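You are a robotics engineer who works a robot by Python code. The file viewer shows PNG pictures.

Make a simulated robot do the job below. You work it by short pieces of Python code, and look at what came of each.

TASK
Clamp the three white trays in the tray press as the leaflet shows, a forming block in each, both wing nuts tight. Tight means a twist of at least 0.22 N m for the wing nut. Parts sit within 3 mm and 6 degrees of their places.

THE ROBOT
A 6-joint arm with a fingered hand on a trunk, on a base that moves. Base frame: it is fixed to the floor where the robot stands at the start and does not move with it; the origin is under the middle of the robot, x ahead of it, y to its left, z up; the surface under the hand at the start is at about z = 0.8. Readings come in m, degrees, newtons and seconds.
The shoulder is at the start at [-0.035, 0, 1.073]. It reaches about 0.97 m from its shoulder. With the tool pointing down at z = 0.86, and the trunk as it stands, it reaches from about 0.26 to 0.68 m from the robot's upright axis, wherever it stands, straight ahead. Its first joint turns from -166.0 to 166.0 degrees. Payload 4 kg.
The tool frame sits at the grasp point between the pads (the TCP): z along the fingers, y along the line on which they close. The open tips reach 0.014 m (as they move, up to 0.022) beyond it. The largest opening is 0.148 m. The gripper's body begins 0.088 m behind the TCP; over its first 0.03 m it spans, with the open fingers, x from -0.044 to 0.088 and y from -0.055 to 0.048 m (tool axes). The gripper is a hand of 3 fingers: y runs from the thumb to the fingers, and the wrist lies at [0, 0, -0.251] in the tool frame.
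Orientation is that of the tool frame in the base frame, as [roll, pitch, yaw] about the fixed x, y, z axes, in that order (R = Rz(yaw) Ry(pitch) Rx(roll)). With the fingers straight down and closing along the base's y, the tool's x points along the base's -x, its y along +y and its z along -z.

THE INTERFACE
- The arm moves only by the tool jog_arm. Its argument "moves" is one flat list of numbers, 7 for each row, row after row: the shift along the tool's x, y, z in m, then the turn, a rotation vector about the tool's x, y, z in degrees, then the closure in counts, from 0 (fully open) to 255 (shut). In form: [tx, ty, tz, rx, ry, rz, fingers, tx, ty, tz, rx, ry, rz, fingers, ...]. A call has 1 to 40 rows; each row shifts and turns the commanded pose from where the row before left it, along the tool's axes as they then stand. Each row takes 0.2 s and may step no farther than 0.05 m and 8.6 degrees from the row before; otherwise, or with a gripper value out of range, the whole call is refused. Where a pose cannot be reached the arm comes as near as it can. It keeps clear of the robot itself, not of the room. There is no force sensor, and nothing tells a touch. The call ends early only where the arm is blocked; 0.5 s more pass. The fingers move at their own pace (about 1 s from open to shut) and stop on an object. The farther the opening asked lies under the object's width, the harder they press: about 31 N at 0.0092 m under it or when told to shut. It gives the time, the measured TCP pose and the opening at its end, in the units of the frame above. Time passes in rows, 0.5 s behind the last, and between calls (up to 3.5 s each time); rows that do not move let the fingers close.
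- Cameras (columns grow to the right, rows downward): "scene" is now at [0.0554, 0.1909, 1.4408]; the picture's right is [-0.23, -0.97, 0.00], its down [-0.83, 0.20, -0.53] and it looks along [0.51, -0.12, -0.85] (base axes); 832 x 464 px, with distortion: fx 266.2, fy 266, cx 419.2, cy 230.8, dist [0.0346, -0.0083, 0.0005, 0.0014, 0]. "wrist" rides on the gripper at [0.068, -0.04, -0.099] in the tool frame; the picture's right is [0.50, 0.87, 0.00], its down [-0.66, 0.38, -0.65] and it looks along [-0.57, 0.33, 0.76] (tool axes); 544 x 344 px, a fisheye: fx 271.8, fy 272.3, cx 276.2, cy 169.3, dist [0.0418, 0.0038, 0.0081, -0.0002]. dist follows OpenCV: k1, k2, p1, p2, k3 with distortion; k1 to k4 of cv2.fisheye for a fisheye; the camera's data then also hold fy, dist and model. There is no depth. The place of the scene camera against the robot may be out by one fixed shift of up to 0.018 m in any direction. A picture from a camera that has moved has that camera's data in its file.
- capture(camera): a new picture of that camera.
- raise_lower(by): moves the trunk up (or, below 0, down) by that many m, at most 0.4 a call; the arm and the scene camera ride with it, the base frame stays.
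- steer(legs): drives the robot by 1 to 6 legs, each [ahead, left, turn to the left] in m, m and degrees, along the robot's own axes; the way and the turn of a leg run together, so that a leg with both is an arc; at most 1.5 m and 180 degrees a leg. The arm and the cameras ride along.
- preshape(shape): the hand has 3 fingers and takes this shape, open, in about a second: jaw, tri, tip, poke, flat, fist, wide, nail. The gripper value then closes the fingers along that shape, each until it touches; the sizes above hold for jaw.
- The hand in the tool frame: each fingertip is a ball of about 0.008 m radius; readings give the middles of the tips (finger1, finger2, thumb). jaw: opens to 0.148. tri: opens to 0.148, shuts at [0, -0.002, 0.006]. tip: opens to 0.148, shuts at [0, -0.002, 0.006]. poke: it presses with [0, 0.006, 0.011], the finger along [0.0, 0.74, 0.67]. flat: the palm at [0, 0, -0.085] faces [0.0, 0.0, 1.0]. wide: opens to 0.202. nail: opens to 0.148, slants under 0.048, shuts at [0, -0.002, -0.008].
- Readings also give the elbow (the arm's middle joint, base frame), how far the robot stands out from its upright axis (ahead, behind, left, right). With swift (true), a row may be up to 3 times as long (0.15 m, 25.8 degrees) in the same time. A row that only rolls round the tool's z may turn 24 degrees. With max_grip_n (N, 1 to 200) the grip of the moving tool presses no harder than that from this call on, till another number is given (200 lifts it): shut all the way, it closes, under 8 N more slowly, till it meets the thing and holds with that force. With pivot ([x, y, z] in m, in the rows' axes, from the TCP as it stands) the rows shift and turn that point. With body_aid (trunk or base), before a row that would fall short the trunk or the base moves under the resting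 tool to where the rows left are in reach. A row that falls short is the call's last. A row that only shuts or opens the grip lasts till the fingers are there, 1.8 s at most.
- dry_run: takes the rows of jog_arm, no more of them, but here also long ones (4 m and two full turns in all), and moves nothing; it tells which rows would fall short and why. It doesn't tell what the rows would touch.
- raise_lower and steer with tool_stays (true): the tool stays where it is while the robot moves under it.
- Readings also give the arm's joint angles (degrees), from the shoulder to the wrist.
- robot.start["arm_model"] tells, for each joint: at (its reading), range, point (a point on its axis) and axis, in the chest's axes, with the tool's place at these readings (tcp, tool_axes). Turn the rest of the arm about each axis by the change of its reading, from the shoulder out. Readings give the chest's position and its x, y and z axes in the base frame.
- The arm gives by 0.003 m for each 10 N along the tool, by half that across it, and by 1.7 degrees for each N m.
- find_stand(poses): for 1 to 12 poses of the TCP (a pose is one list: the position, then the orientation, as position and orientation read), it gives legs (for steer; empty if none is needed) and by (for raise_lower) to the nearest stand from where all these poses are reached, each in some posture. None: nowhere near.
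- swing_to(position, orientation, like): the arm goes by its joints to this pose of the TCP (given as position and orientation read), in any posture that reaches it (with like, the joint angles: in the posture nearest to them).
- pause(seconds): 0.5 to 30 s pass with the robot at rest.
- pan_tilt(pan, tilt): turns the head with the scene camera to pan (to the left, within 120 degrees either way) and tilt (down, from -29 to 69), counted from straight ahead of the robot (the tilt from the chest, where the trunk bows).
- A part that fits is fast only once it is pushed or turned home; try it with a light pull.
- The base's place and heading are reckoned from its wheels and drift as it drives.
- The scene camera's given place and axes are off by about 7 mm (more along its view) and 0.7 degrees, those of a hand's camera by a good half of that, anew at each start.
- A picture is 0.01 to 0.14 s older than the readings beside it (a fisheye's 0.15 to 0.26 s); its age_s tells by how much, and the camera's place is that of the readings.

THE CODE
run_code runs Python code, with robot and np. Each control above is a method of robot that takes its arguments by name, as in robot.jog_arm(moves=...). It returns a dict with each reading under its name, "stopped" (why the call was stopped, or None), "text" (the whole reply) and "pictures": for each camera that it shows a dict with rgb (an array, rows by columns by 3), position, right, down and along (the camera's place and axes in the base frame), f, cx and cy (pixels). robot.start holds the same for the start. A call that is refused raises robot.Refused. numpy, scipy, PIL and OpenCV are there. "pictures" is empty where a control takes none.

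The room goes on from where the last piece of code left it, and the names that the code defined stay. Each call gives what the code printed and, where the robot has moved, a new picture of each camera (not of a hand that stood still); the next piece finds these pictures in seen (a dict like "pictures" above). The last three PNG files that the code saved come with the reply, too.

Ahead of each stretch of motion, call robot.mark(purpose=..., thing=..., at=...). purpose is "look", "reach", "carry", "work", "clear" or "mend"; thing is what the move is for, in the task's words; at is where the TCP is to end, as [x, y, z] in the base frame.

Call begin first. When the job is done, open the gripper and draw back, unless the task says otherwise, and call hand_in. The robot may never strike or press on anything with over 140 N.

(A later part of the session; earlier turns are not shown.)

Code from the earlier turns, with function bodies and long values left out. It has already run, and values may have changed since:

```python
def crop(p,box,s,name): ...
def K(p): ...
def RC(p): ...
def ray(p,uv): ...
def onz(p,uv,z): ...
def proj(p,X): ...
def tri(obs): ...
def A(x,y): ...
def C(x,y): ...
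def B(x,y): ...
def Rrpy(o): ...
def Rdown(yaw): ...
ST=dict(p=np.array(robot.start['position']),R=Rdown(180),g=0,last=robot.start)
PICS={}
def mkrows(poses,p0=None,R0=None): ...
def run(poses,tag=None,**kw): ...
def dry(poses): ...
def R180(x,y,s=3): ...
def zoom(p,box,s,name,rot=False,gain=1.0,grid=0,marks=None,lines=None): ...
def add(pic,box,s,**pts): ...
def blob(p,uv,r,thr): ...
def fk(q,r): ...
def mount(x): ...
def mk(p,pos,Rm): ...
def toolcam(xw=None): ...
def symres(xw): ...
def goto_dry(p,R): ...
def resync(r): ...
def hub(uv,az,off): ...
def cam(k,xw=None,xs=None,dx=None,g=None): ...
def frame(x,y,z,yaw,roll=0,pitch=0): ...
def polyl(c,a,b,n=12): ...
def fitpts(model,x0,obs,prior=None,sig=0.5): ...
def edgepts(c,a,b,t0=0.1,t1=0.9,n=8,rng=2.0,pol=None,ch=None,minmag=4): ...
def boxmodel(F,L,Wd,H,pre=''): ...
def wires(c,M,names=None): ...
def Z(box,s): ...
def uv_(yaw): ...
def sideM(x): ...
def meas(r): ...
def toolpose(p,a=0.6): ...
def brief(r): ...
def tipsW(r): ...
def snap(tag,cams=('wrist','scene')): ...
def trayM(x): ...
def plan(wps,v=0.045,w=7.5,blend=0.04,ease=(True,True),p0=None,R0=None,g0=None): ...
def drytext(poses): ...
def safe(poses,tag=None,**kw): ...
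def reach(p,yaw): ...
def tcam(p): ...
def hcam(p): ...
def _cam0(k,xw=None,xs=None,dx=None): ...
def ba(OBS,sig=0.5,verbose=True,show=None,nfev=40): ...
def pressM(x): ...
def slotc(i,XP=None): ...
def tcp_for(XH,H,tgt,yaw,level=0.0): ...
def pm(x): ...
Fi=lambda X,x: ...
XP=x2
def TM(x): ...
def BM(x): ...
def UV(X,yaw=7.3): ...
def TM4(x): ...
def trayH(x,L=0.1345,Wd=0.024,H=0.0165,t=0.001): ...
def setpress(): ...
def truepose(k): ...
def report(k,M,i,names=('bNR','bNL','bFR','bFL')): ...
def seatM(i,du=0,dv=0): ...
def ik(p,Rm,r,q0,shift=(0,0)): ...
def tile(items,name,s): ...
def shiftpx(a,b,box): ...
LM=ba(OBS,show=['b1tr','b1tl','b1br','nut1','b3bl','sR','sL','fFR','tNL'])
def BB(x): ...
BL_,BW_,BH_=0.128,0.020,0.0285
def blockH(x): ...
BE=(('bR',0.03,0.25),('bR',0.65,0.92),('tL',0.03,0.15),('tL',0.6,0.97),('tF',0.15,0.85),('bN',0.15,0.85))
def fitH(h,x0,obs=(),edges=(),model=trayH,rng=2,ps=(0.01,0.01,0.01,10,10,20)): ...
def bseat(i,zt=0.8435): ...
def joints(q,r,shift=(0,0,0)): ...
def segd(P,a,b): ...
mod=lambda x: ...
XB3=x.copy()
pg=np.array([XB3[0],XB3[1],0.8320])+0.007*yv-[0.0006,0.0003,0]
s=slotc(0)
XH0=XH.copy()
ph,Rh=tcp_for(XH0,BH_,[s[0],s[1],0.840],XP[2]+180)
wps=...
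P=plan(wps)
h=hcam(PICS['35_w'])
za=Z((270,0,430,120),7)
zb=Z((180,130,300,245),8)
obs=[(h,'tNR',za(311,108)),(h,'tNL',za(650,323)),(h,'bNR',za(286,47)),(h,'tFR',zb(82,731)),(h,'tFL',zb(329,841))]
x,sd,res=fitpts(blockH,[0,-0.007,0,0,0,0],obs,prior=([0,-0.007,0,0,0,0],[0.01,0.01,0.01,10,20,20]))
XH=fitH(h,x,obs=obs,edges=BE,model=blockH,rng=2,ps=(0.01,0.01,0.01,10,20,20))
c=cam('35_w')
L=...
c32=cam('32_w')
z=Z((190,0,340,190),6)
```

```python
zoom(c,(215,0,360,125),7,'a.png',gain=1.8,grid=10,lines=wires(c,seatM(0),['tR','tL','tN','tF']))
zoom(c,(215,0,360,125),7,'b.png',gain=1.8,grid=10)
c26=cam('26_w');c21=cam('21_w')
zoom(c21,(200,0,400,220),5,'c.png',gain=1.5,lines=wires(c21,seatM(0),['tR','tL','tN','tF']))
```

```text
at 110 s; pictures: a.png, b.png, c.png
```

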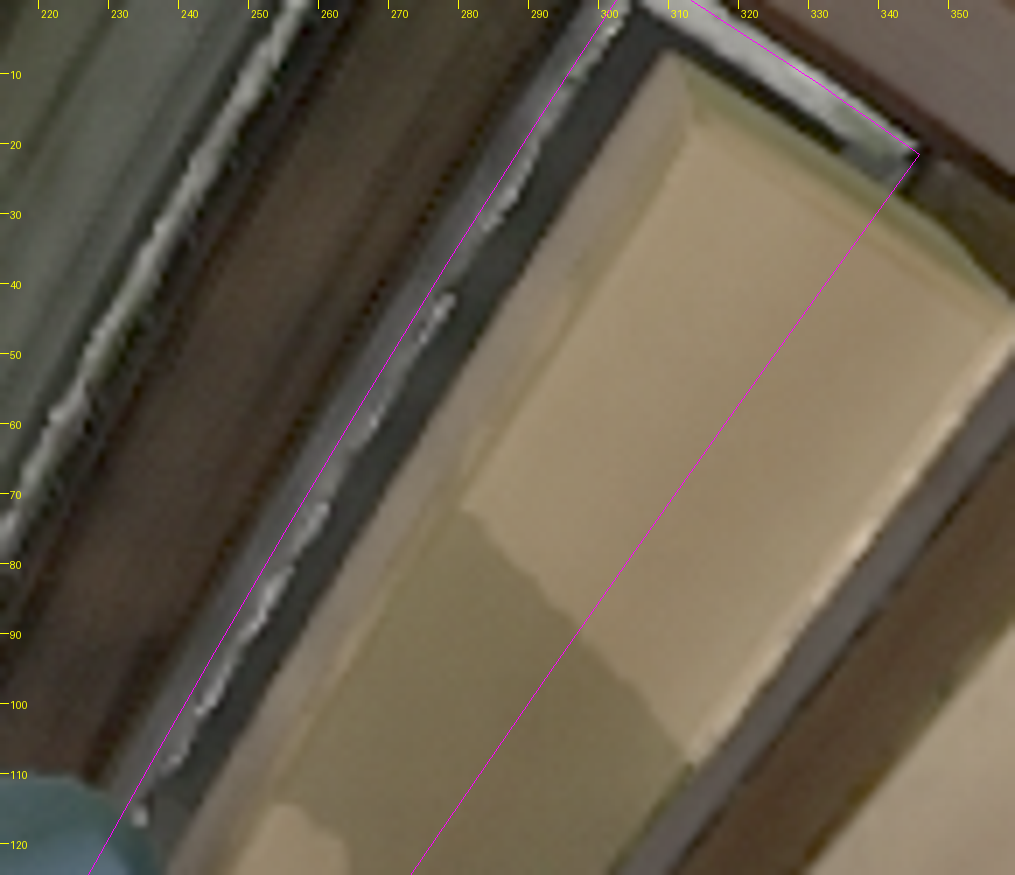

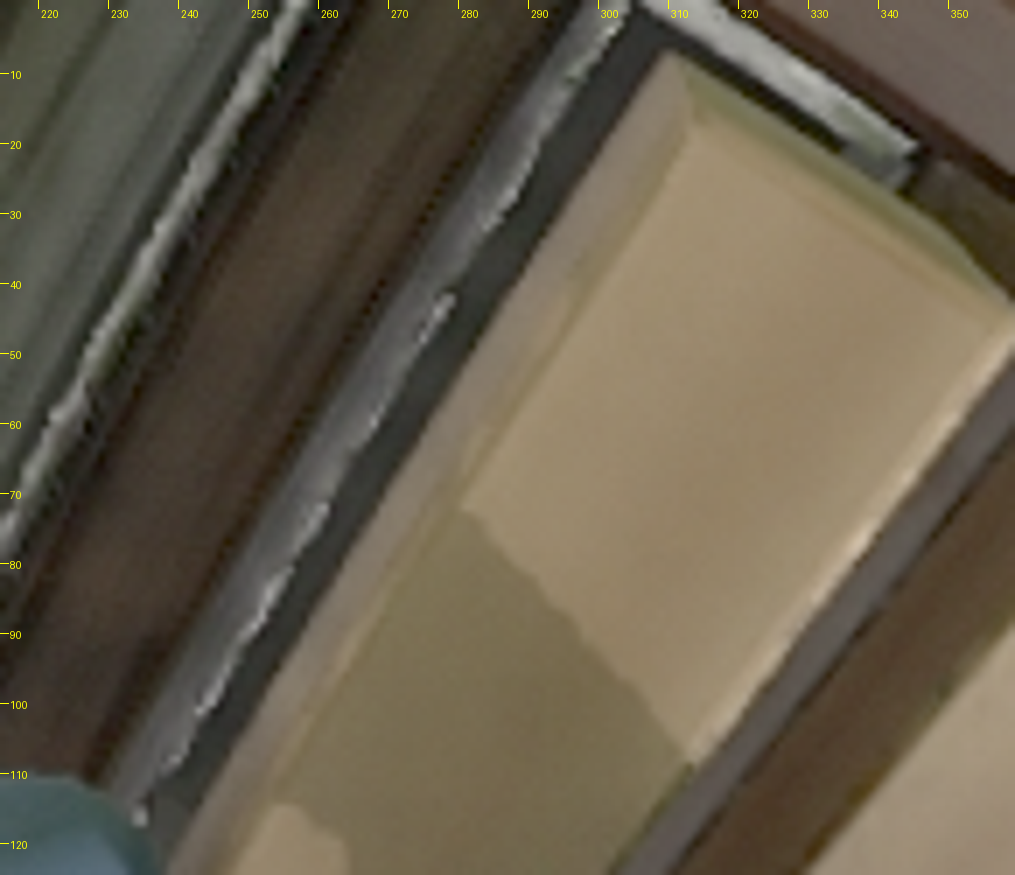

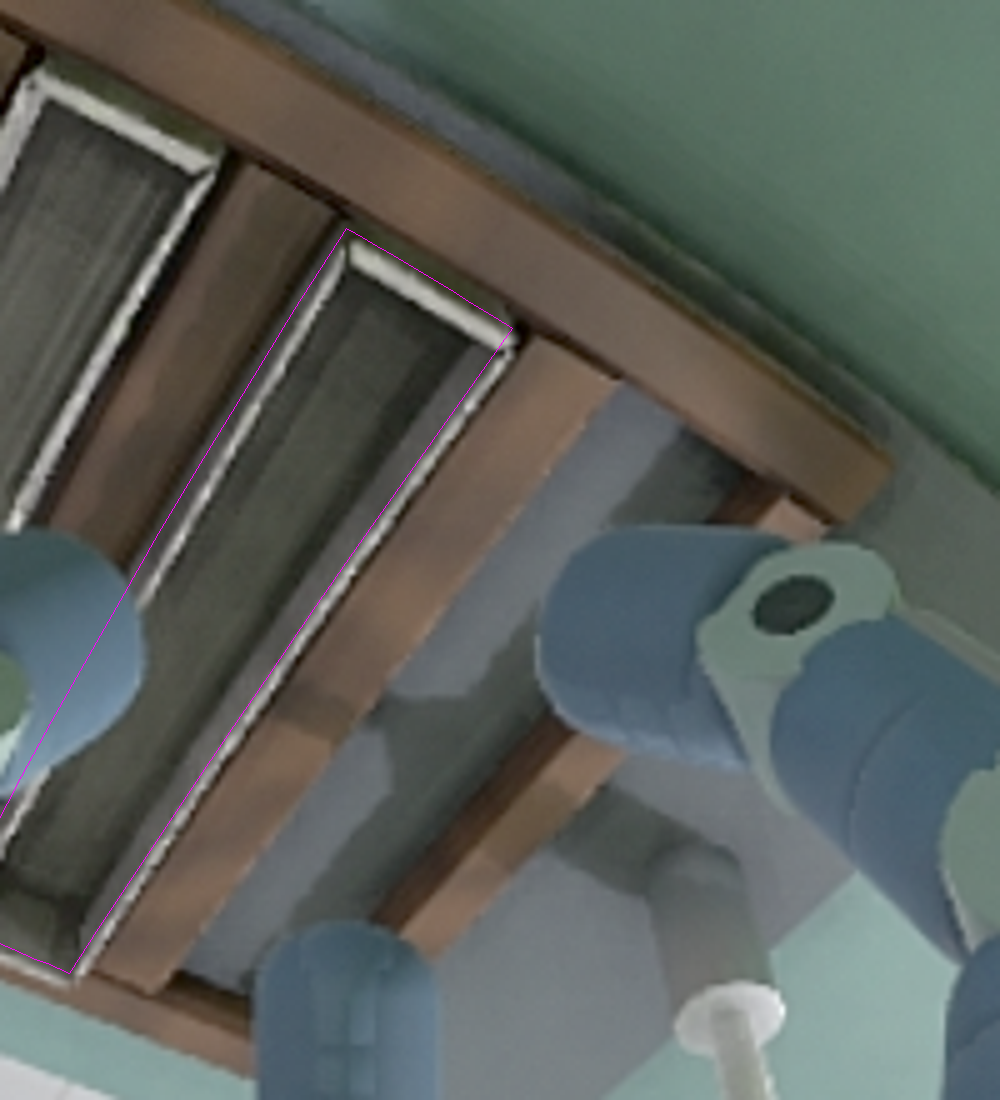

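```python
zz=Z((215,0,360,125),7);z21=Z((200,0,400,220),5);z32=Z((190,0,340,190),6)
def show(c,zf,pts,zs=(0.8275,0.829)):
    for n,p in pts: print(n,[np.round(Fi(onz(c,zf(*p),z_),XP)[:2]*1000,1) for z_ in zs])
print('35');show(c,zz,[('L',(615,25)),('L',(440,312)),('L',(270,595)),('L',(172,765)),('F',(700,22)),('F',(850,112)),('FRc',(915,148))])
show(c,Z((180,130,300,245),8),[('Nrim',(205,378))])
print('21');show(c21,z21,[('FL',(348,245)),('FR',(513,345)),('L',(150,588)),('R',(300,640)),('NR',(78,975)),('N',(10,957))])
print('32');show(c32,z32,[('R',(765,447)),('R',(547,772)),('R',(426,948)),('FR',(378,1020)),('FL',(510,1078)),('L',(690,820)),('NR',(885,262))])
zoom(c32,(230,20,380,200),6,'a.png',gain=1.3)
```

```text
35
L [array([63. , 11.1]), array([63.1, 11.3])]
L [array([38.8, 10.6]), array([39.2, 10.8])]
L [array([12.7, 10.5]), array([13.3, 10.7])]
L [array([-4.8, 10.4]), array([-4. , 10.6])]
F [array([66.3,  6.3]), array([66.4,  6.6])]
F [array([66.9, -6.1]), array([66.9, -5.7])]
FRc [array([ 67.4, -11.4]), array([ 67.5, -11. ])]
Nrim [array([-65.4,   8.2]), array([-63.9,   8.5])]
21
FL [array([65.5, 10.7]), array([65.9, 10.9])]
FR [array([ 65.4, -13.3]), array([ 65.8, -12.9])]
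L [array([10.1,  9.2]), array([11. ,  9.5])]
R [array([ 13.5, -12.9]), array([ 14.4, -12.4])]
NR [array([-66.9, -13.5]), array([-65.3, -13. ])]
N [array([-69.3,  -1.3]), array([-67.7,  -1. ])]
32
R [array([-38.1,  -9.3]), array([-38.5,  -9.8])]
R [array([15.9, -9.1]), array([15. , -9.6])]
R [array([51.2, -9.6]), array([ 50.1, -10.1])]
FR [array([67.4, -9.7]), array([ 66.1, -10.2])]
FL [array([68.2, 13.8]), array([67. , 13.2])]
L [array([13. , 12.1]), array([12.2, 11.5])]
NR [array([-64.9, -10. ]), array([-65.1, -10.5])]
at 110 s; pictures: a.png
```

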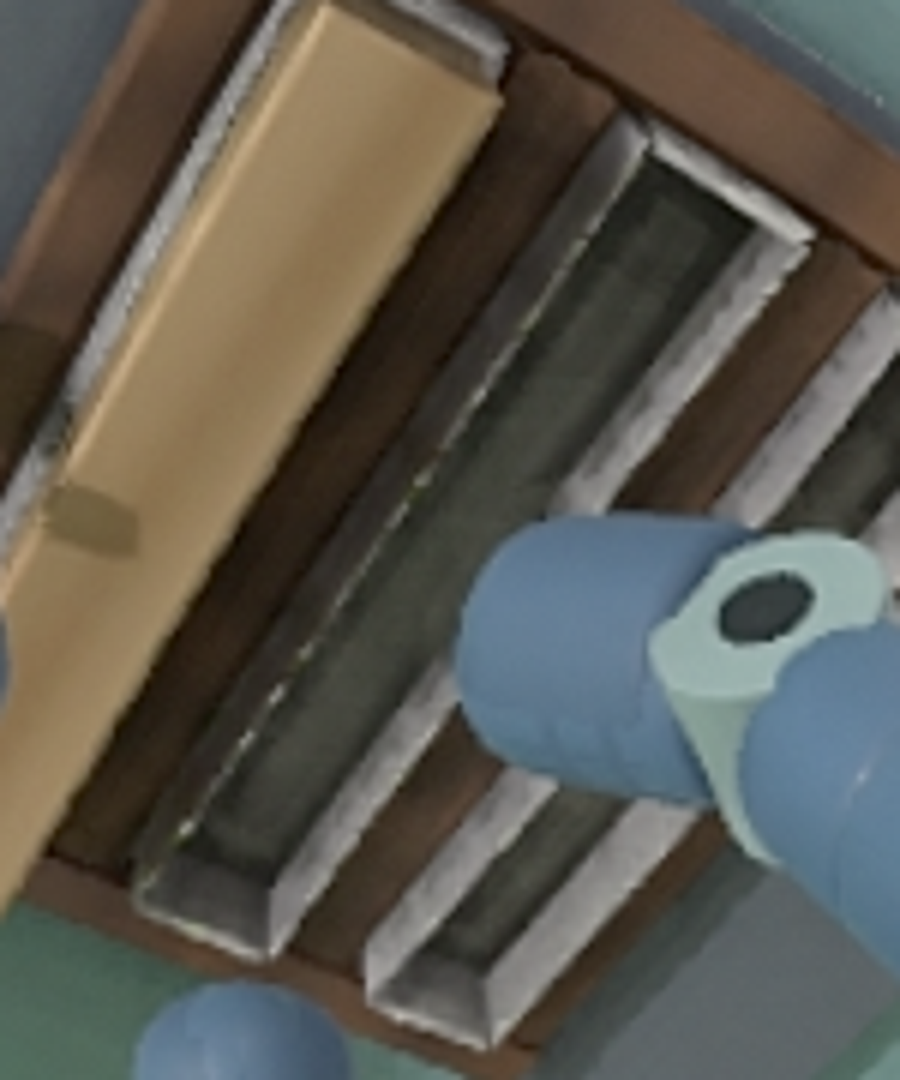

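```python
def mod(x): return boxmodel(frame(x[0],x[1],x[6]+x[5],x[2]),x[3],x[4],x[5])
x=np.array([XB3[0],XB3[1],XB3[2],0.128,0.020,0.0295,0.803])
E={'33_w':[('tN',.15,.85),('tF',.15,.85),('tR',.05,.95),('tL',.05,.95),('bL',.05,.95),('bF',.1,.8)],
   '11_w':[('tN',.2,.8),('tF',.2,.8),('tR',.05,.95),('tL',.05,.95),('bL',.05,.95),('vNL',.2,.8),('vFL',.2,.8)],
   '22_w':[('tN',.2,.8),('tF',.2,.8),('tR',.05,.6),('tL',.05,.95),('bL',.05,.95),('vNL',.2,.8),('vFL',.2,.8)],
   '23_w':[('tR',.05,.6),('tL',.05,.7),('bL',.05,.7),('vNL',.2,.8)],
   '16_w':[('tN',.1,.4),('bN',.1,.9),('vNR',.2,.8),('bL',.6,.95),('vFL',.2,.8)]}
for it in range(3):
    M=mod(x);ob=[];tg=[]
    for k,es in E.items():
        cc=cam(k)
        for n,a,b in es:
            pts=edgepts(cc,*M[n],t0=a,t1=b,n=4,rng=2);ob+=[(cc,n,u) for u in pts];tg+=[(k,n)]*len(pts)
    x,sd,res=fitpts(mod,x,ob)
print(x,sd)
for t in dict.fromkeys(tg): print(t,np.round([r_ for r_,t_ in zip(res,tg) if t_==t],1))
h34=hcam(PICS['34_w'])
zoom(h34,(270,0,380,90),9,'a.png',gain=1.4,grid=10)
zoom(h34,(180,140,280,240),9,'b.png',gain=1.4,grid=10)
zoom(cam('23_w'),(0,170,272,344),4,'c.png',gain=1.2,lines=wires(cam('23_w'),mod(x)))
```

```text
[ 0.6575 -0.311  98.8479  0.128   0.0205  0.0296  0.8031] [0.0001 0.0001 0.1313 0.0002 0.0002 0.0004 0.0003]
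('33_w', 'tN') [1.9]
('33_w', 'tF') [0.2 0.3 0.2 0.1]
('33_w', 'tR') [ 1.   0.  -0.2  0.5]
('33_w', 'tL') [-0.   0.6  0.8  0.7]
('33_w', 'bL') [0.5 0.8 0.7 0.9]
('33_w', 'bF') [-0.7]
('11_w', 'tN') [-0.5 -0.1 -0.5 -0.5]
('11_w', 'tF') [ 0.4 -1.1 -0.8 -0.7]
('11_w', 'tR') [0.1 0.  0.1 0. ]
('11_w', 'tL') [-0.2 -0.4 -0.1 -0.4]
('11_w', 'bL') [-0.   0.1  0.1  0. ]
('11_w', 'vNL') [-0.4 -0.4 -0.5 -0.4]
('11_w', 'vFL') [-0.2 -0.3 -0.3  0.2]
('22_w', 'tN') [-1.5 -0.2 -0.3]
('22_w', 'tF') [-0.3 -0.3  0. ]
('22_w', 'tR') [-0.2 -0.1 -0.   0.1]
('22_w', 'tL') [-0.3 -0.2 -0.2 -0.2]
('22_w', 'bL') [-0.5 -0.4 -0.4 -0.5]
('22_w', 'vNL') [-0.3 -0.3 -0.2 -0.3]
('22_w', 'vFL') [ 0.2  1.  -0.  -0.3]
('23_w', 'tR') [0.5 0.6]
('23_w', 'tL') [0.4 0.1 0.2]
('23_w', 'bL') [-0.4 -0.4 -0.3]
('23_w', 'vNL') [ 1.  -1.1]
('16_w', 'tN') [-0.6]
('16_w', 'bN') [0.8 0.9 1.1 0.8]
('16_w', 'vNR') [ 0.5  0.6  0.2 -0.1]
('16_w', 'bL') [ 0.3 -0.4 -0.8 -0.2]
('16_w', 'vFL') [0.8 0.7 0.6 0.6]
at 110 s; pictures: a.png, b.png, c.png
```

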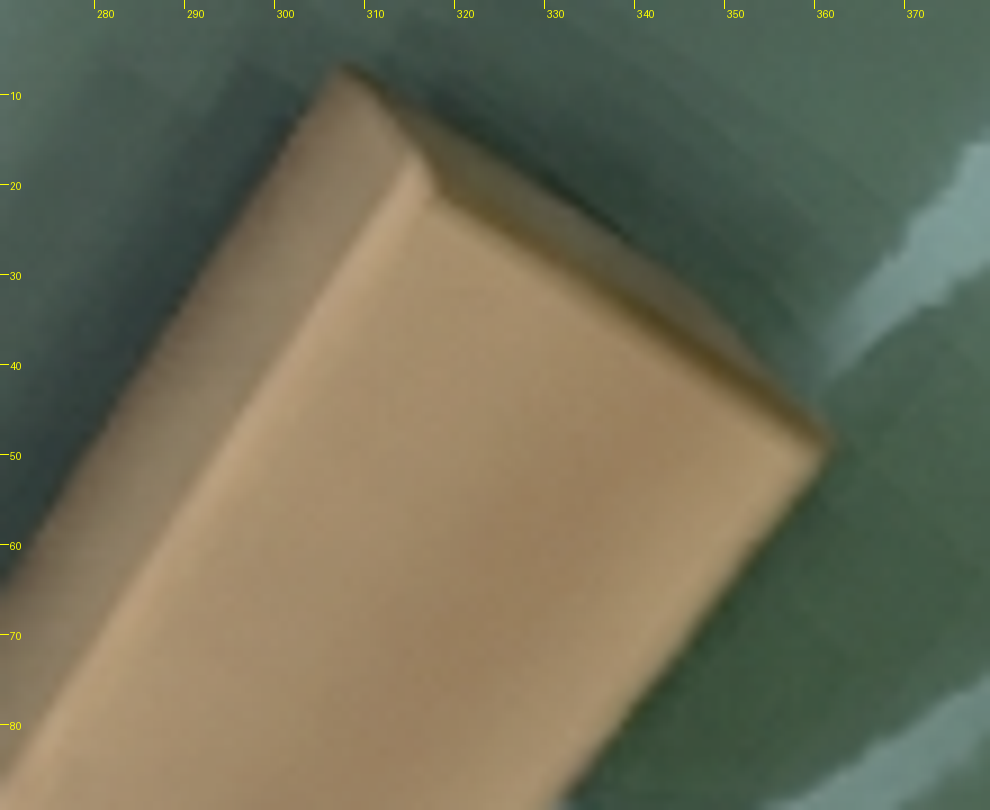

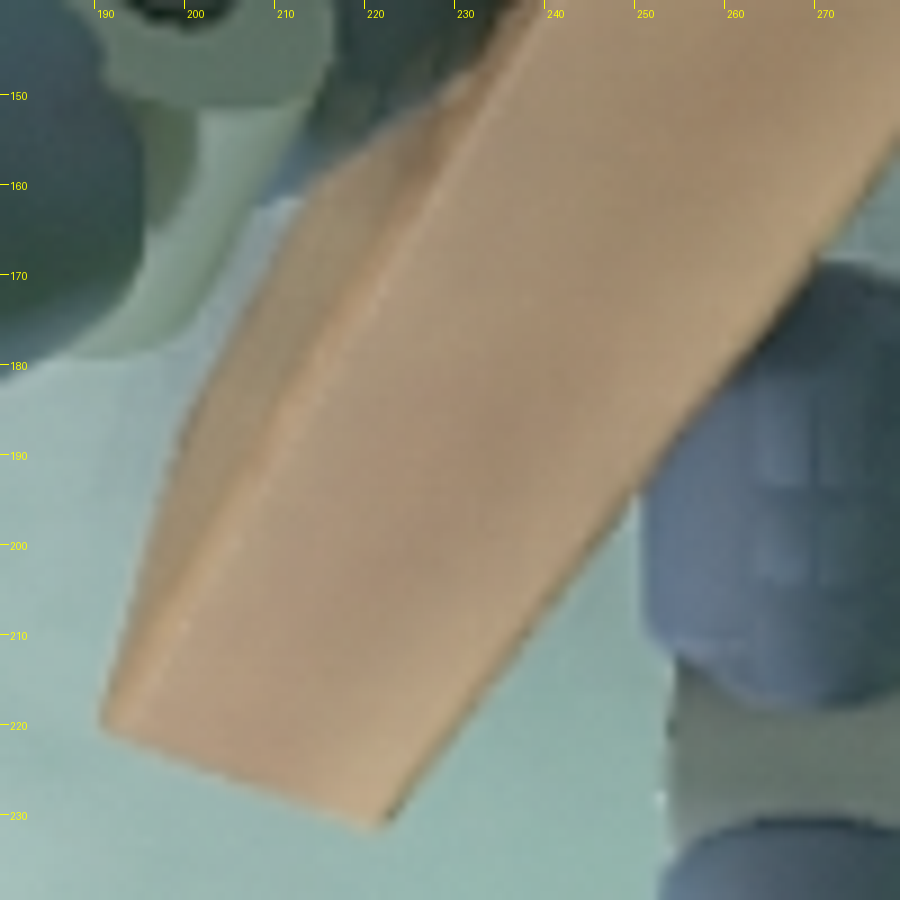

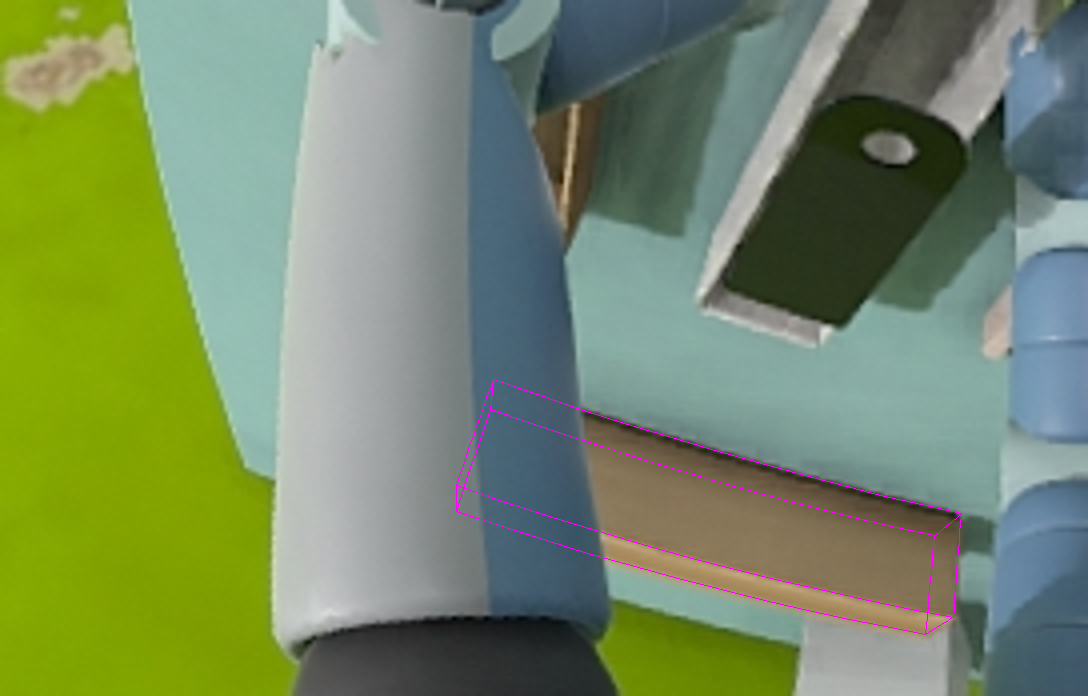

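```python
BL_,BW_,BH_=0.1285,0.0206,0.030
z4a=Z((270,0,380,90),9);z4b=Z((180,140,280,240),9)
o34=[(h34,'tNR',z4a(428,168)),(h34,'tNL',z4a(837,437)),(h34,'bNR',z4a(342,60)),(h34,'tFR',z4b(97,725)),(h34,'tFL',z4b(385,833))]
X34=fitH(h34,[0,-0.007,0,0,0,0],obs=o34,edges=BE,model=blockH,rng=2,ps=(0.01,0.01,0.01,10,20,20))
report('34_w',blockH(X34),0,('bNR','bFL','tNR','tFL'))
XH=fitH(h,XH,obs=obs,edges=BE,model=blockH,rng=2,ps=(0.01,0.01,0.01,10,20,20))
report('35_w',blockH(XH),0,('bNR','bNL','bFR','bFL','tNR','tNL','tFR','tFL'))
```

```text
inhand [-0.0003 -0.0069  0.0001 -0.504  -0.3673 -0.2079] [0.0001 0.0002 0.0003 0.1131 0.3405 0.2696] rms 0.32 37
bNR [ 0.2954 -0.7368  0.8021]
bFL [ 0.3199 -0.8646  0.8029]
tNR [ 0.2956 -0.7366  0.8321]
tFL [ 0.3202 -0.8644  0.8329]
true-cmd mm [ 409.1748 -749.781   -35.4595] [-0.1718  0.2045 91.8905]
inhand [-0.001  -0.0082  0.0019 -0.0377  4.622  -0.0566] [0.0001 0.0001 0.0003 0.1202 0.3258 0.2922] rms 0.5 38
bNR [0.0642 0.0089 0.8386]
bNL [ 0.0643 -0.0116  0.8404]
bFR [-0.0643  0.0082  0.839 ]
bFL [-0.0642 -0.0123  0.8407]
tNR [0.0643 0.0115 0.8685]
tNL [ 0.0644 -0.009   0.8703]
tFR [-0.0642  0.0107  0.8689]
tFL [-0.0641 -0.0098  0.8706]
true-cmd mm [-0.2913 -0.7473 -0.1417] [-0.2897  0.0562 -0.0195]
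at 110 s; pictures: none, as the robot has not moved
```

```python
def aim(key,XH,H,uvz,i,yaw,level=1.0):
    tgt=frame(XP[0],XP[1],0,XP[2])([uvz[0],i*XP[6]+uvz[1],uvz[2]])
    p,R=tcp_for(XH,H,tgt,yaw,level);tp,tR=truepose(key);pc,Rc=PICS[key]['cmd']
    return p-(tp-pc), (tR*Rc.inv()).inv()*R
p1,R1=aim('35_w',XH,BH_,(0.0008,-0.0003,0.8325),0,XP[2]+180.05)
print(p1-ST['p'],R1.as_euler('xyz',degrees=True))
P=plan([(p1,R1,None)],v=0.004,w=2.2,ease=(False,True));P+=[P[-1]];print(len(P))
r=safe(P,'b3 rim');snap('36',('wrist',))
h=hcam(PICS['36_w']);c=cam('36_w')
XH=fitH(h,XH,edges=BE,model=blockH,rng=2,ps=(0.002,0.002,0.002,2,3,3))
report('36_w',blockH(XH),0)
L=wires(h,blockH(XH),['bR','bN','tF','tL','bL','bF'])
zoom(h,(170,0,400,250),4.5,'a.png',gain=1.6,lines=L)
zoom(h,(250,0,400,110),7,'b.png',gain=1.8,grid=10)
```

```text
[ 0.0008 -0.0009 -0.0078] [-175.0975   -0.1509    7.0662]
4
t 110.9 stop None pos [0.2566 0.4389 0.8599] ori [-175.2   -0.2    7.3] open 0.0249 q [-39.5, 26.8, 0.0, 108.1, -6.6, 33.7, 151.8]
   err mm [-0.2 -0.4 -0.1] deg [-0.1 -0.   0.2] tips [[0.0066, 0.0082, 0.0016], [-0.0071, 0.0079, 0.0034], [0.0003, -0.0236, 0.0059]] chest [0.0158, -0.0266, 1.0781]
inhand [-0.0012 -0.0085  0.0019 -0.4255  4.4852 -0.1449] [0.0005 0.0004 0.0008 0.4091 0.8911 1.0351] rms 0.56 28
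bNR [0.0654 0.0109 0.8327]
bNL [ 0.0654 -0.0097  0.8325]
bFR [-0.0631  0.0111  0.8327]
bFL [-0.0631 -0.0095  0.8326]
true-cmd mm [-0.1275 -0.2119 -0.0684] [-0.0666 -0.0276  0.1961]
at 111 s; pictures: scene, wrist, a.png, b.png
```

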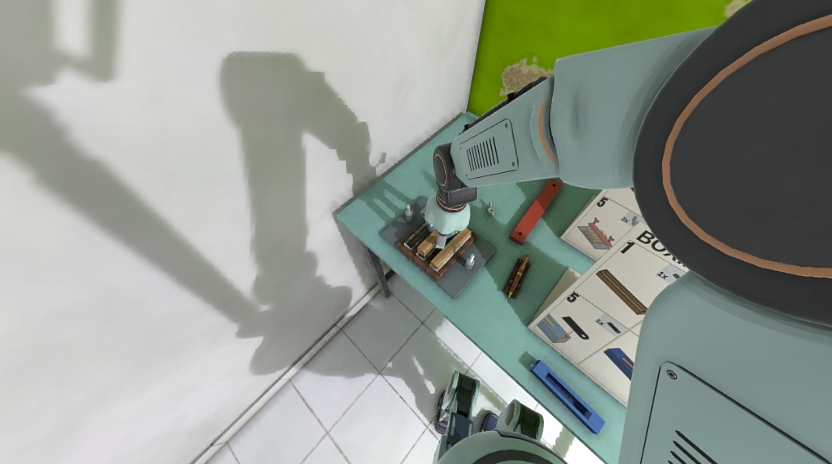

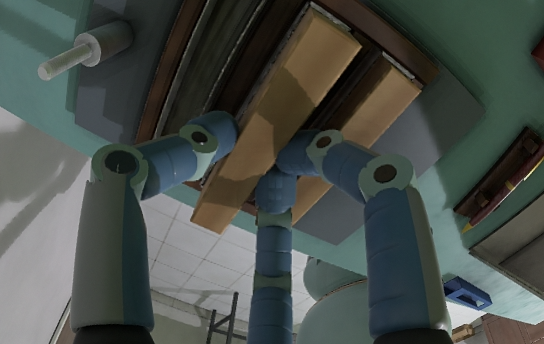

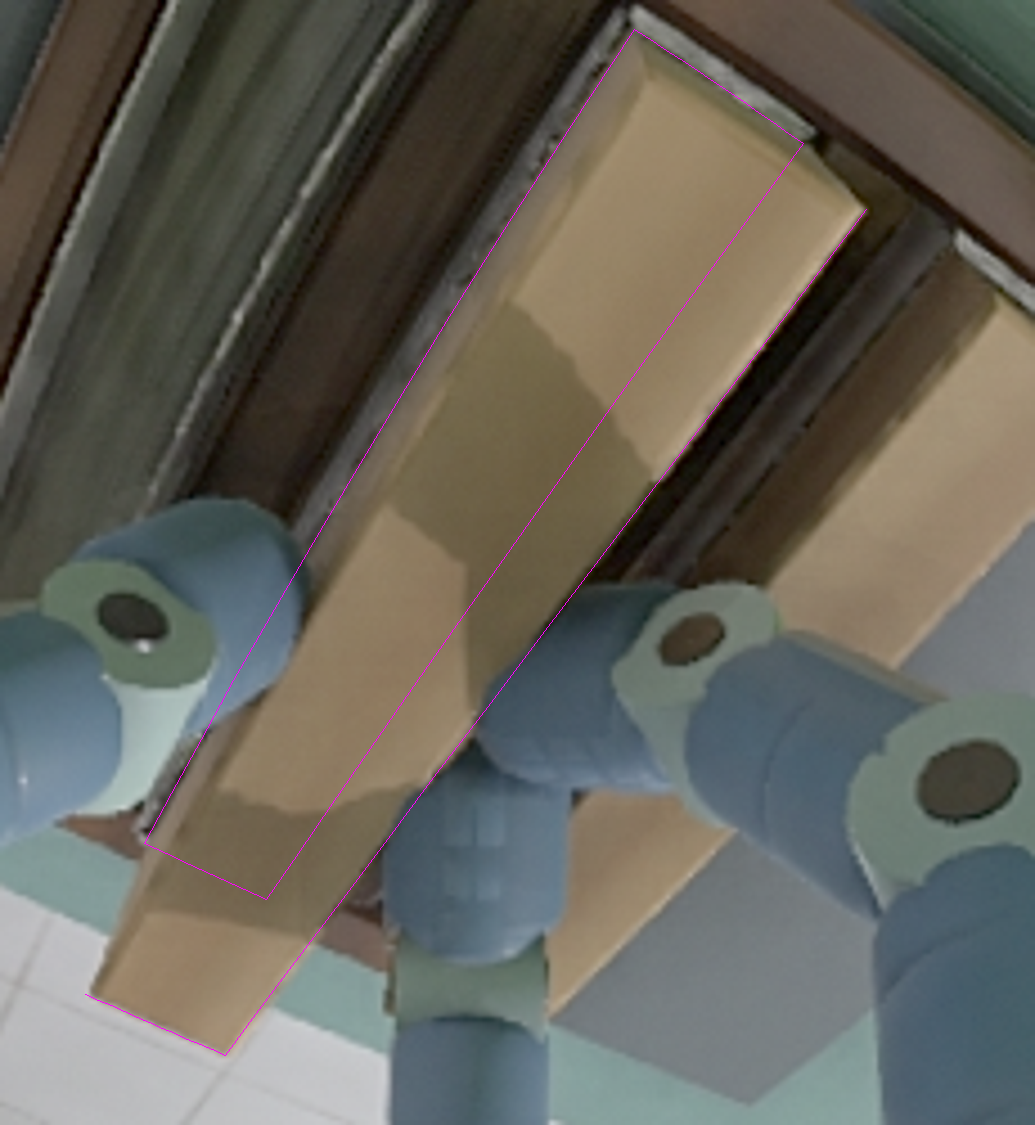

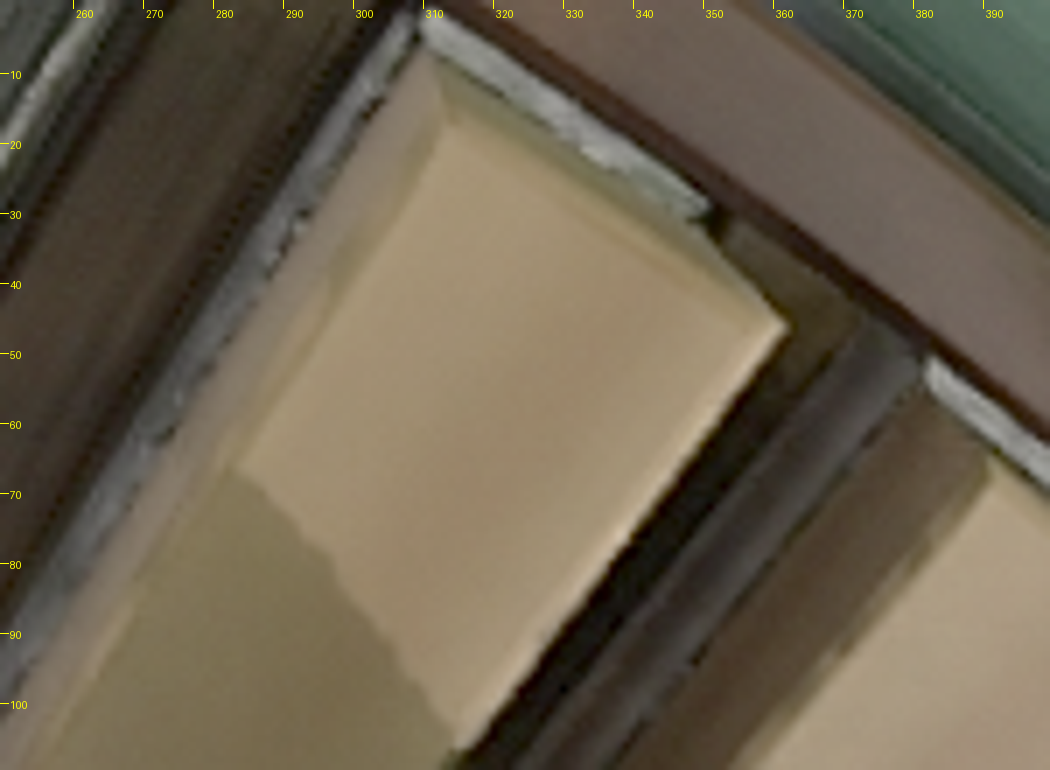

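```python
zb6=Z((250,0,400,110),7);za6=Z((170,0,400,250),4.5)
show(c,zb6,[('FLc',(410,18)),('L',(272,255)),('L',(178,398)),('F_out',(580,108)),('F_in',(590,160)),('FRc',(708,208))],zs=(0.828,0.830))
show(c,za6,[('NLc',(138,832)),('L',(330,505))],zs=(0.828,0.830))
show(c,zb6,[('blk bNR',(426,47)),('blk bNL',(705,238))],zs=(0.8326,))
zoom(h,(185,150,235,205),16,'a.png',gain=1.8,grid=10)
```

```text
FLc [array([66.2, 12.4]), array([66.3, 12.6])]
L [array([47.5, 11.6]), array([47.9, 11.7])]
L [array([35.3, 11.8]), array([35.8, 11.9])]
F_out [array([67.4, -0.2]), array([67.4,  0.1])]
F_in [array([64.8, -2.7]), array([64.9, -2.4])]
FRc [array([ 66.8, -11.2]), array([ 66.8, -10.7])]
NLc [array([-66.3,  12.4]), array([-64.3,  12.6])]
L [array([-0.7, 11.2]), array([ 0.3, 11.4])]
blk bNR [array([65.3, 10.9])]
blk bNL [array([ 65.2, -11.1])]
at 111 s; pictures: a.png
```

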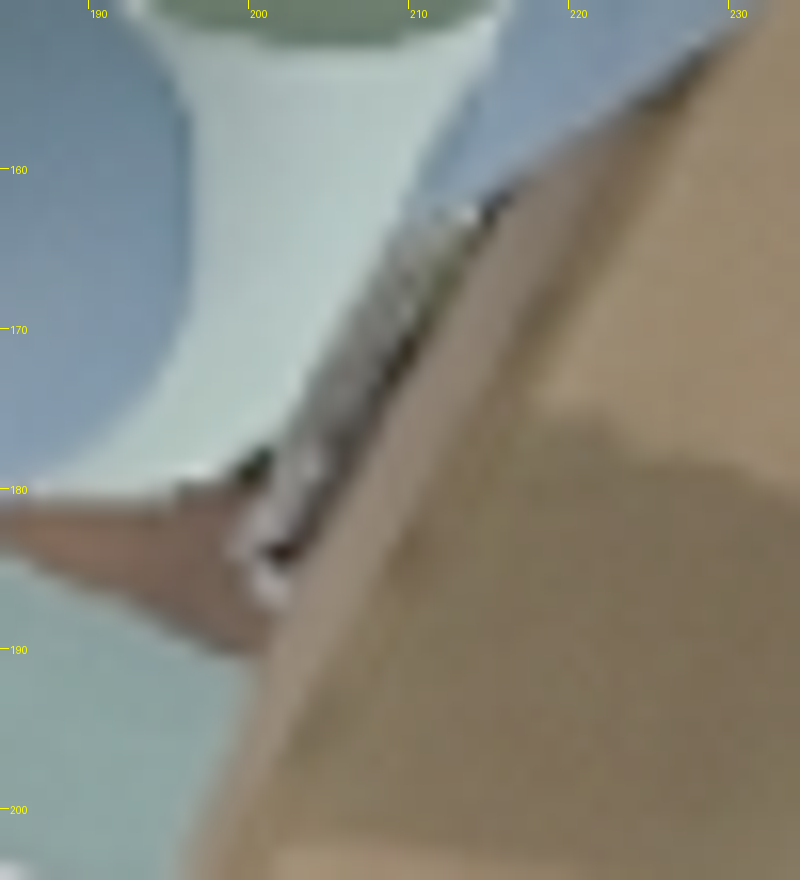

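```python
uu,vv=uv_(XP[2])
p0=ST['p'].copy()
pa=p0-0.0005*uu-0.0001*vv+[0,0,-0.0015]
pb=pa+[0,0,-0.016]
P=[(pa,ST['R'],255)]+plan([(pb,None,None)],v=0.0035,ease=(False,True),p0=pa);P+=[P[-1]];print(len(P))
r=safe(P,'b3 in');snap('37',('wrist',))
h=hcam(PICS['37_w']);c=cam('37_w')
BE2=(('tL',0.03,0.2),('tL',0.7,0.97),('tF',0.15,0.85),('tN',0.15,0.85),('tR',0.05,0.3),('tR',0.7,0.95))
L=wires(h,blockH(XH),['tR','tN','tF','tL'])+wires(c,bseat(-1,0.8448),['tR','tL','tN','tF'])
report('37_w',blockH(XH),0,('tNR','tNL','tFR','tFL'))
zoom(h,(170,0,450,250),4,'a.png',gain=1.6,lines=L)
```

```text
8
t 112.7 stop None pos [0.2559 0.4374 0.8416] ori [-175.3   -0.1    7.3] open 0.025 q [-39.3, 28.7, 0.0, 108.6, -7.0, 31.4, 152.0]
   err mm [-0.4 -1.6 -1. ] deg [-0.2  0.   0.3] tips [[0.0066, 0.0082, 0.0016], [-0.0054, 0.0084, 0.0033], [0.0003, -0.0236, 0.0059]] chest [0.0157, -0.0265, 1.0781]
tNR [0.0647 0.0099 0.8446]
tNL [ 0.0647 -0.0107  0.8445]
tFR [-0.0638  0.0101  0.8447]
tFL [-0.0638 -0.0105  0.8446]
true-cmd mm [-0.2362 -0.966  -0.5927] [-0.1638  0.0186  0.2386]
at 113 s; pictures: scene, wrist, a.png
```

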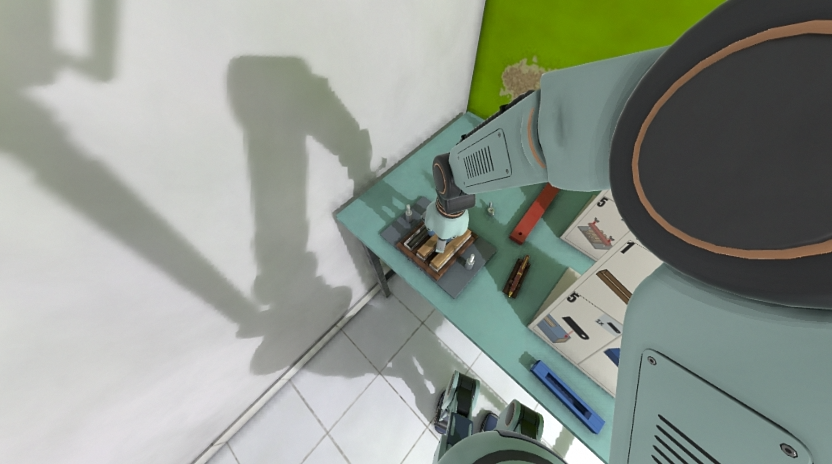

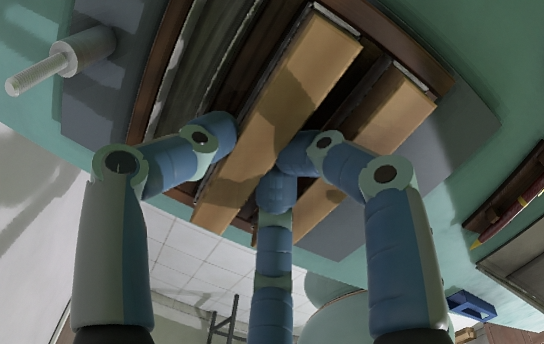

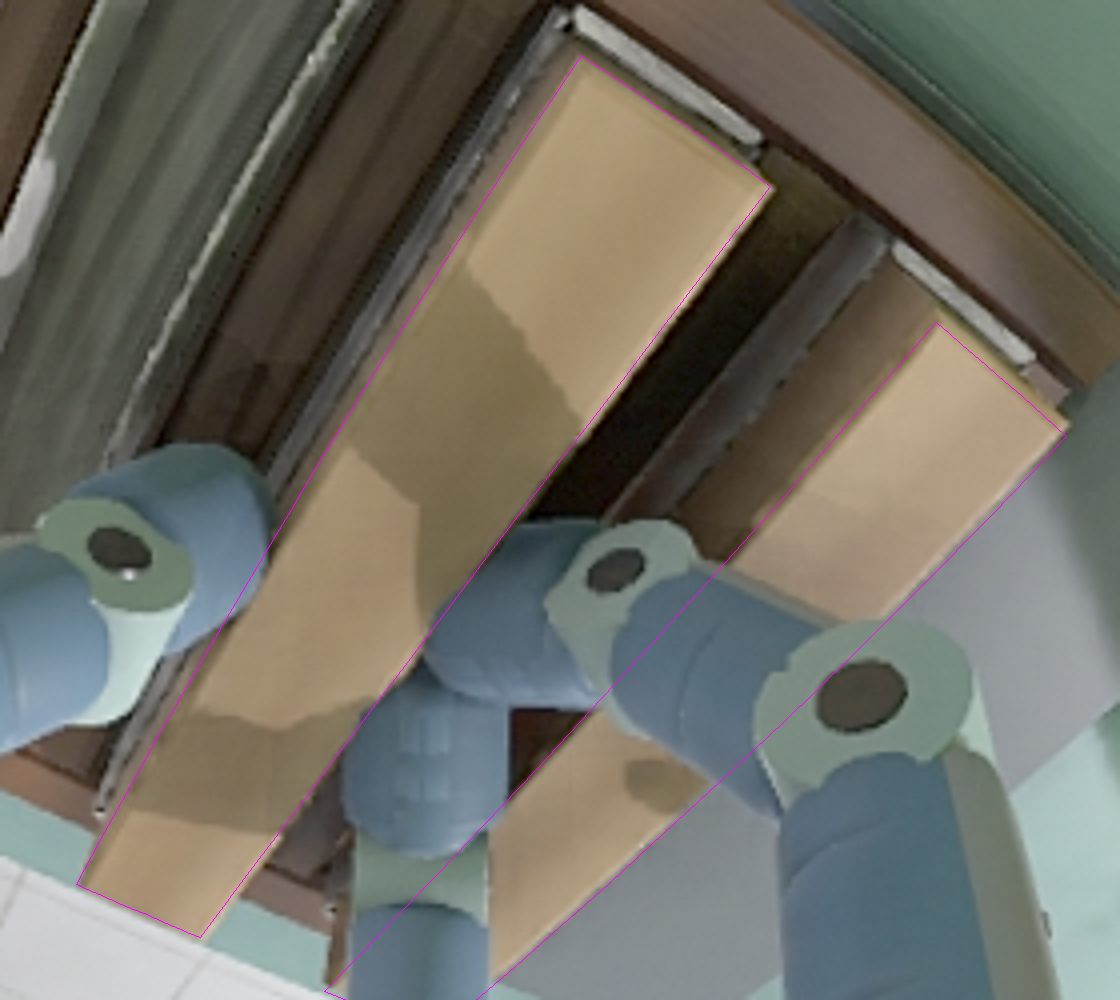

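```python
p0=ST['p'].copy();R0=ST['R']
pe=p0+[0.035,0.0,0.10]
robot.mark(purpose='clear',thing='forming block',at=[round(float(x),4) for x in pe])
pa=p0+0.0013*vv
P=[(p0,R0,190),(pa,R0,190)]+plan([(pa+[0,0,0.024],None,None,0.012),(pa+[0.005,0,0.055],Rdown(12),None,0.03),(pe,Rdown(25),140,0.04)],p0=pa,g0=190,blend=0.015)
print(len(P))
r=safe(P,'b3 clear');snap('38')
c=cam('38_w')
L=wires(c,bseat(0,0.8448),['tR','tL','tN','tF'])+wires(c,bseat(-1,0.8448),['tR','tL','tN','tF'])+wires(c,seatM(1),['tR','tL','tN','tF'])
zoom(c,(140,0,420,240),4,'a.png',gain=1.4,lines=L)
```

```text
8
t 115.4 stop None pos [0.2904 0.4387 0.9426] ori [179.9   0.1  25.2] open 0.0669 q [-38.3, 22.5, 0.0, 97.9, -7.6, 52.3, 132.2]
   err mm [-1.  -0.3  0. ] deg [-0.1  0.   0.2] tips [[0.0361, 0.0211, 0.0057], [-0.0344, 0.0216, 0.0057], [0.0002, -0.0414, 0.0067]] chest [0.0156, -0.0264, 1.0781]
at 115 s; pictures: scene, wrist, a.png
```

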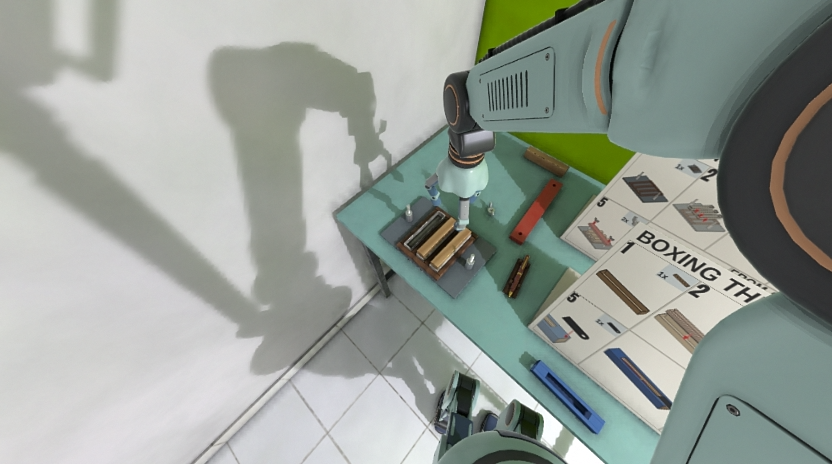

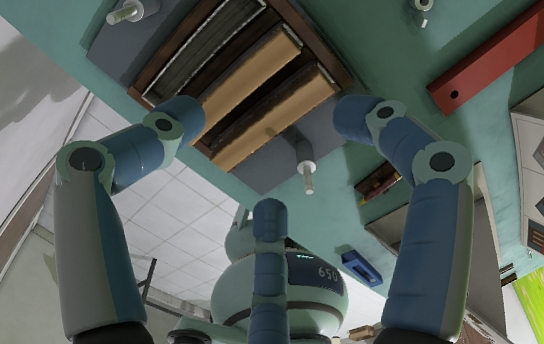

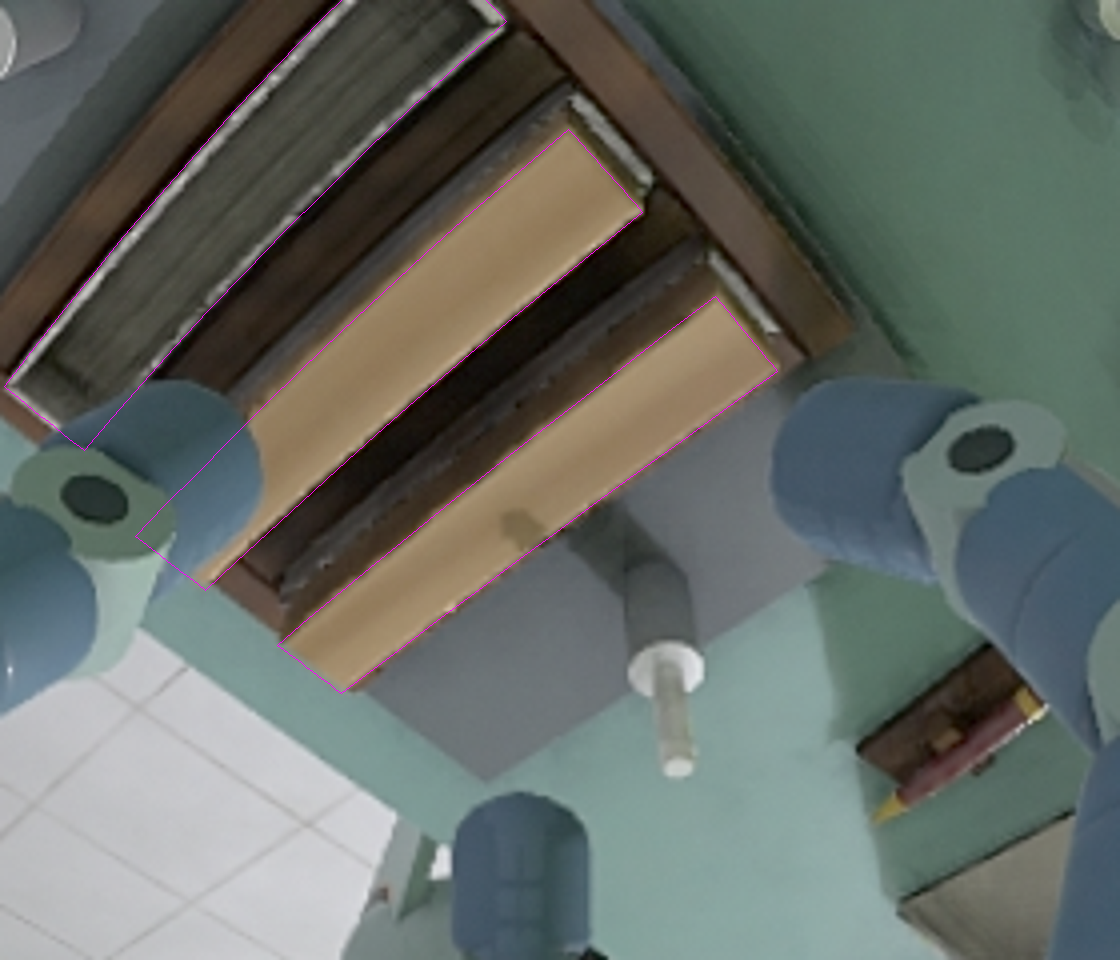

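```python
poses=[[0.6935,0.435,0.832,180,0,97.4],[0.6935,0.435,0.87,180,0,97.4],[0.2505,0.482,0.843,180,0,7],[0.268,0.3475,0.865,180,0,150],[0.268,0.3475,0.91,180,0,150],[0.2434,0.546,0.865,180,0,150],[0.59,-0.2315,0.812,180,0,100]]
print(robot.find_stand(poses=poses)['text'])
print(robot.find_stand(poses=poses[:3])['text'])
print(LM['tNL'],UV(LM['tNL']),LM['tFR'],UV(LM['tFR']))
r=ST['last']
for d,f in ((0.12,0.012),(0.15,0.015),(0.17,0.015),(0.2,0.015)):
    sh=d*vv+f*uu;print(d,f)
    for p in poses:
        s,e=ik(np.array(p[:3]),Rdown(p[5]),r,[-10,40,0,70,0,60,0],shift=sh[:2]);print('   ',p[:3],s,e)
cs=cam('33_s')
pts=[np.array([0.076,0.002,0.803])+uu*a+vv*b for a in (0.0,0.05,0.1) for b in (-0.2,0,0.2,0.4,0.6)]
print(UV(np.array([0.076,0.002,0]),XP[2]))
for uv in [(338,216),(400,273),(480,340),(560,408),(620,458)]: print(uv,UV(onz(cs,uv,0.803),XP[2]))
zoom(cam('38_w'),(150,180,450,344),3.5,'a.png',gain=1.3,grid=20)
zoom(cs,(300,180,700,464),2.7,'b.png',gain=1.2,grid=20)
```

```text
legs: None
by: None
legs: [[0.15, 0.225, 0.0]]
by: -0.1
[0.1034 0.6955 0.8031] [0.1909 0.6767 0.8031] [ 0.84   -0.445   0.8031] [ 0.7767 -0.5481  0.8031]
0.12 0.012
    [0.6935, 0.435, 0.832] [-2. 74. 12. -0. 83. 19.] 1.1
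    [0.6935, 0.435, 0.87] [-2. 71. 12. -0. 86. 19.] 1.3
    [0.2505, 0.482, 0.843] [-37.  23. 119. -11.  30. 154.] 0.0
    [0.268, 0.3475, 0.865] [-23.  10. 137.  -9.  24.  -5.] 0.0
    [0.268, 0.3475, 0.91] [-23.   3. 136.  -7.  33.  -7.] 0.0
    [0.2434, 0.546, 0.865] [-41.  26. 108. -10.  39.  14.] 0.0
    [0.59, -0.2315, 0.812] [ 57.  54.  66.  10.  55. -47.] 0.0
0.15 0.015
    [0.6935, 0.435, 0.832] [ 0. 67. 25.  0. 78. 17.] 0.0
    [0.6935, 0.435, 0.87] [ 0. 66. 23.  0. 82. 17.] 0.0
    [0.2505, 0.482, 0.843] [-34.  21. 124. -12.  28. 152.] 0.0
    [0.268, 0.3475, 0.865] [-18.   8. 141.  -8.  23. -10.] 0.0
    [0.268, 0.3475, 0.91] [-19.   0. 139.  -6.  31. -11.] 0.0
    [0.2434, 0.546, 0.865] [-40.  23. 113. -11.  36.  13.] 0.0
    [0.59, -0.2315, 0.812] [ 59.  57.  60.  10.  58. -49.] 0.0
0.17 0.015
    [0.6935, 0.435, 0.832] [ 2. 64. 32.  0. 74. 15.] 0.0
    [0.6935, 0.435, 0.87] [ 2. 62. 30.  0. 78. 15.] 0.0
    [0.2505, 0.482, 0.843] [-33.  19. 127. -12.  26. 151.] 0.0
    [0.268, 0.3475, 0.865] [-15.   6. 143.  -7.  22. -14.] 0.0
    [0.268, 0.3475, 0.91] [-16.  -1. 141.  -5.  31. -15.] 0.0
    [0.2434, 0.546, 0.865] [-38.  22. 117. -11.  34.  11.] 0.0
    [0.59, -0.2315, 0.812] [ 60.  60.  54.  10.  61. -50.] 0.0
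0.2 0.015
    [0.6935, 0.435, 0.832] [ 4. 61. 38.  1. 71. 13.] 0.0
    [0.6935, 0.435, 0.87] [ 4. 59. 37.  1. 75. 13.] 0.0
    [0.2505, 0.482, 0.843] [-29.  17. 131. -12.  24. 148.] 0.0
    [0.268, 0.3475, 0.865] [-10.   5. 145.  -5.  20. -21.] 0.0
    [0.268, 0.3475, 0.91] [-10.  -3. 144.  -3.  30. -22.] 0.0
    [0.2434, 0.546, 0.865] [-36.  19. 121. -11.  32.   9.] 0.0
    [0.59, -0.2315, 0.812] [ 62.  65.  44.   9.  67. -50.] 0.0
[ 0.0757 -0.0072  0.    ]
(338, 216) [0.1906 0.6651 0.803 ]
(400, 273) [0.1875 0.4224 0.803 ]
(480, 340) [0.1957 0.1889 0.803 ]
(560, 408) [0.201  0.0076 0.803 ]
(620, 458) [ 0.2057 -0.1026  0.803 ]
at 115 s; pictures: scene, wrist, a.png, b.png
```

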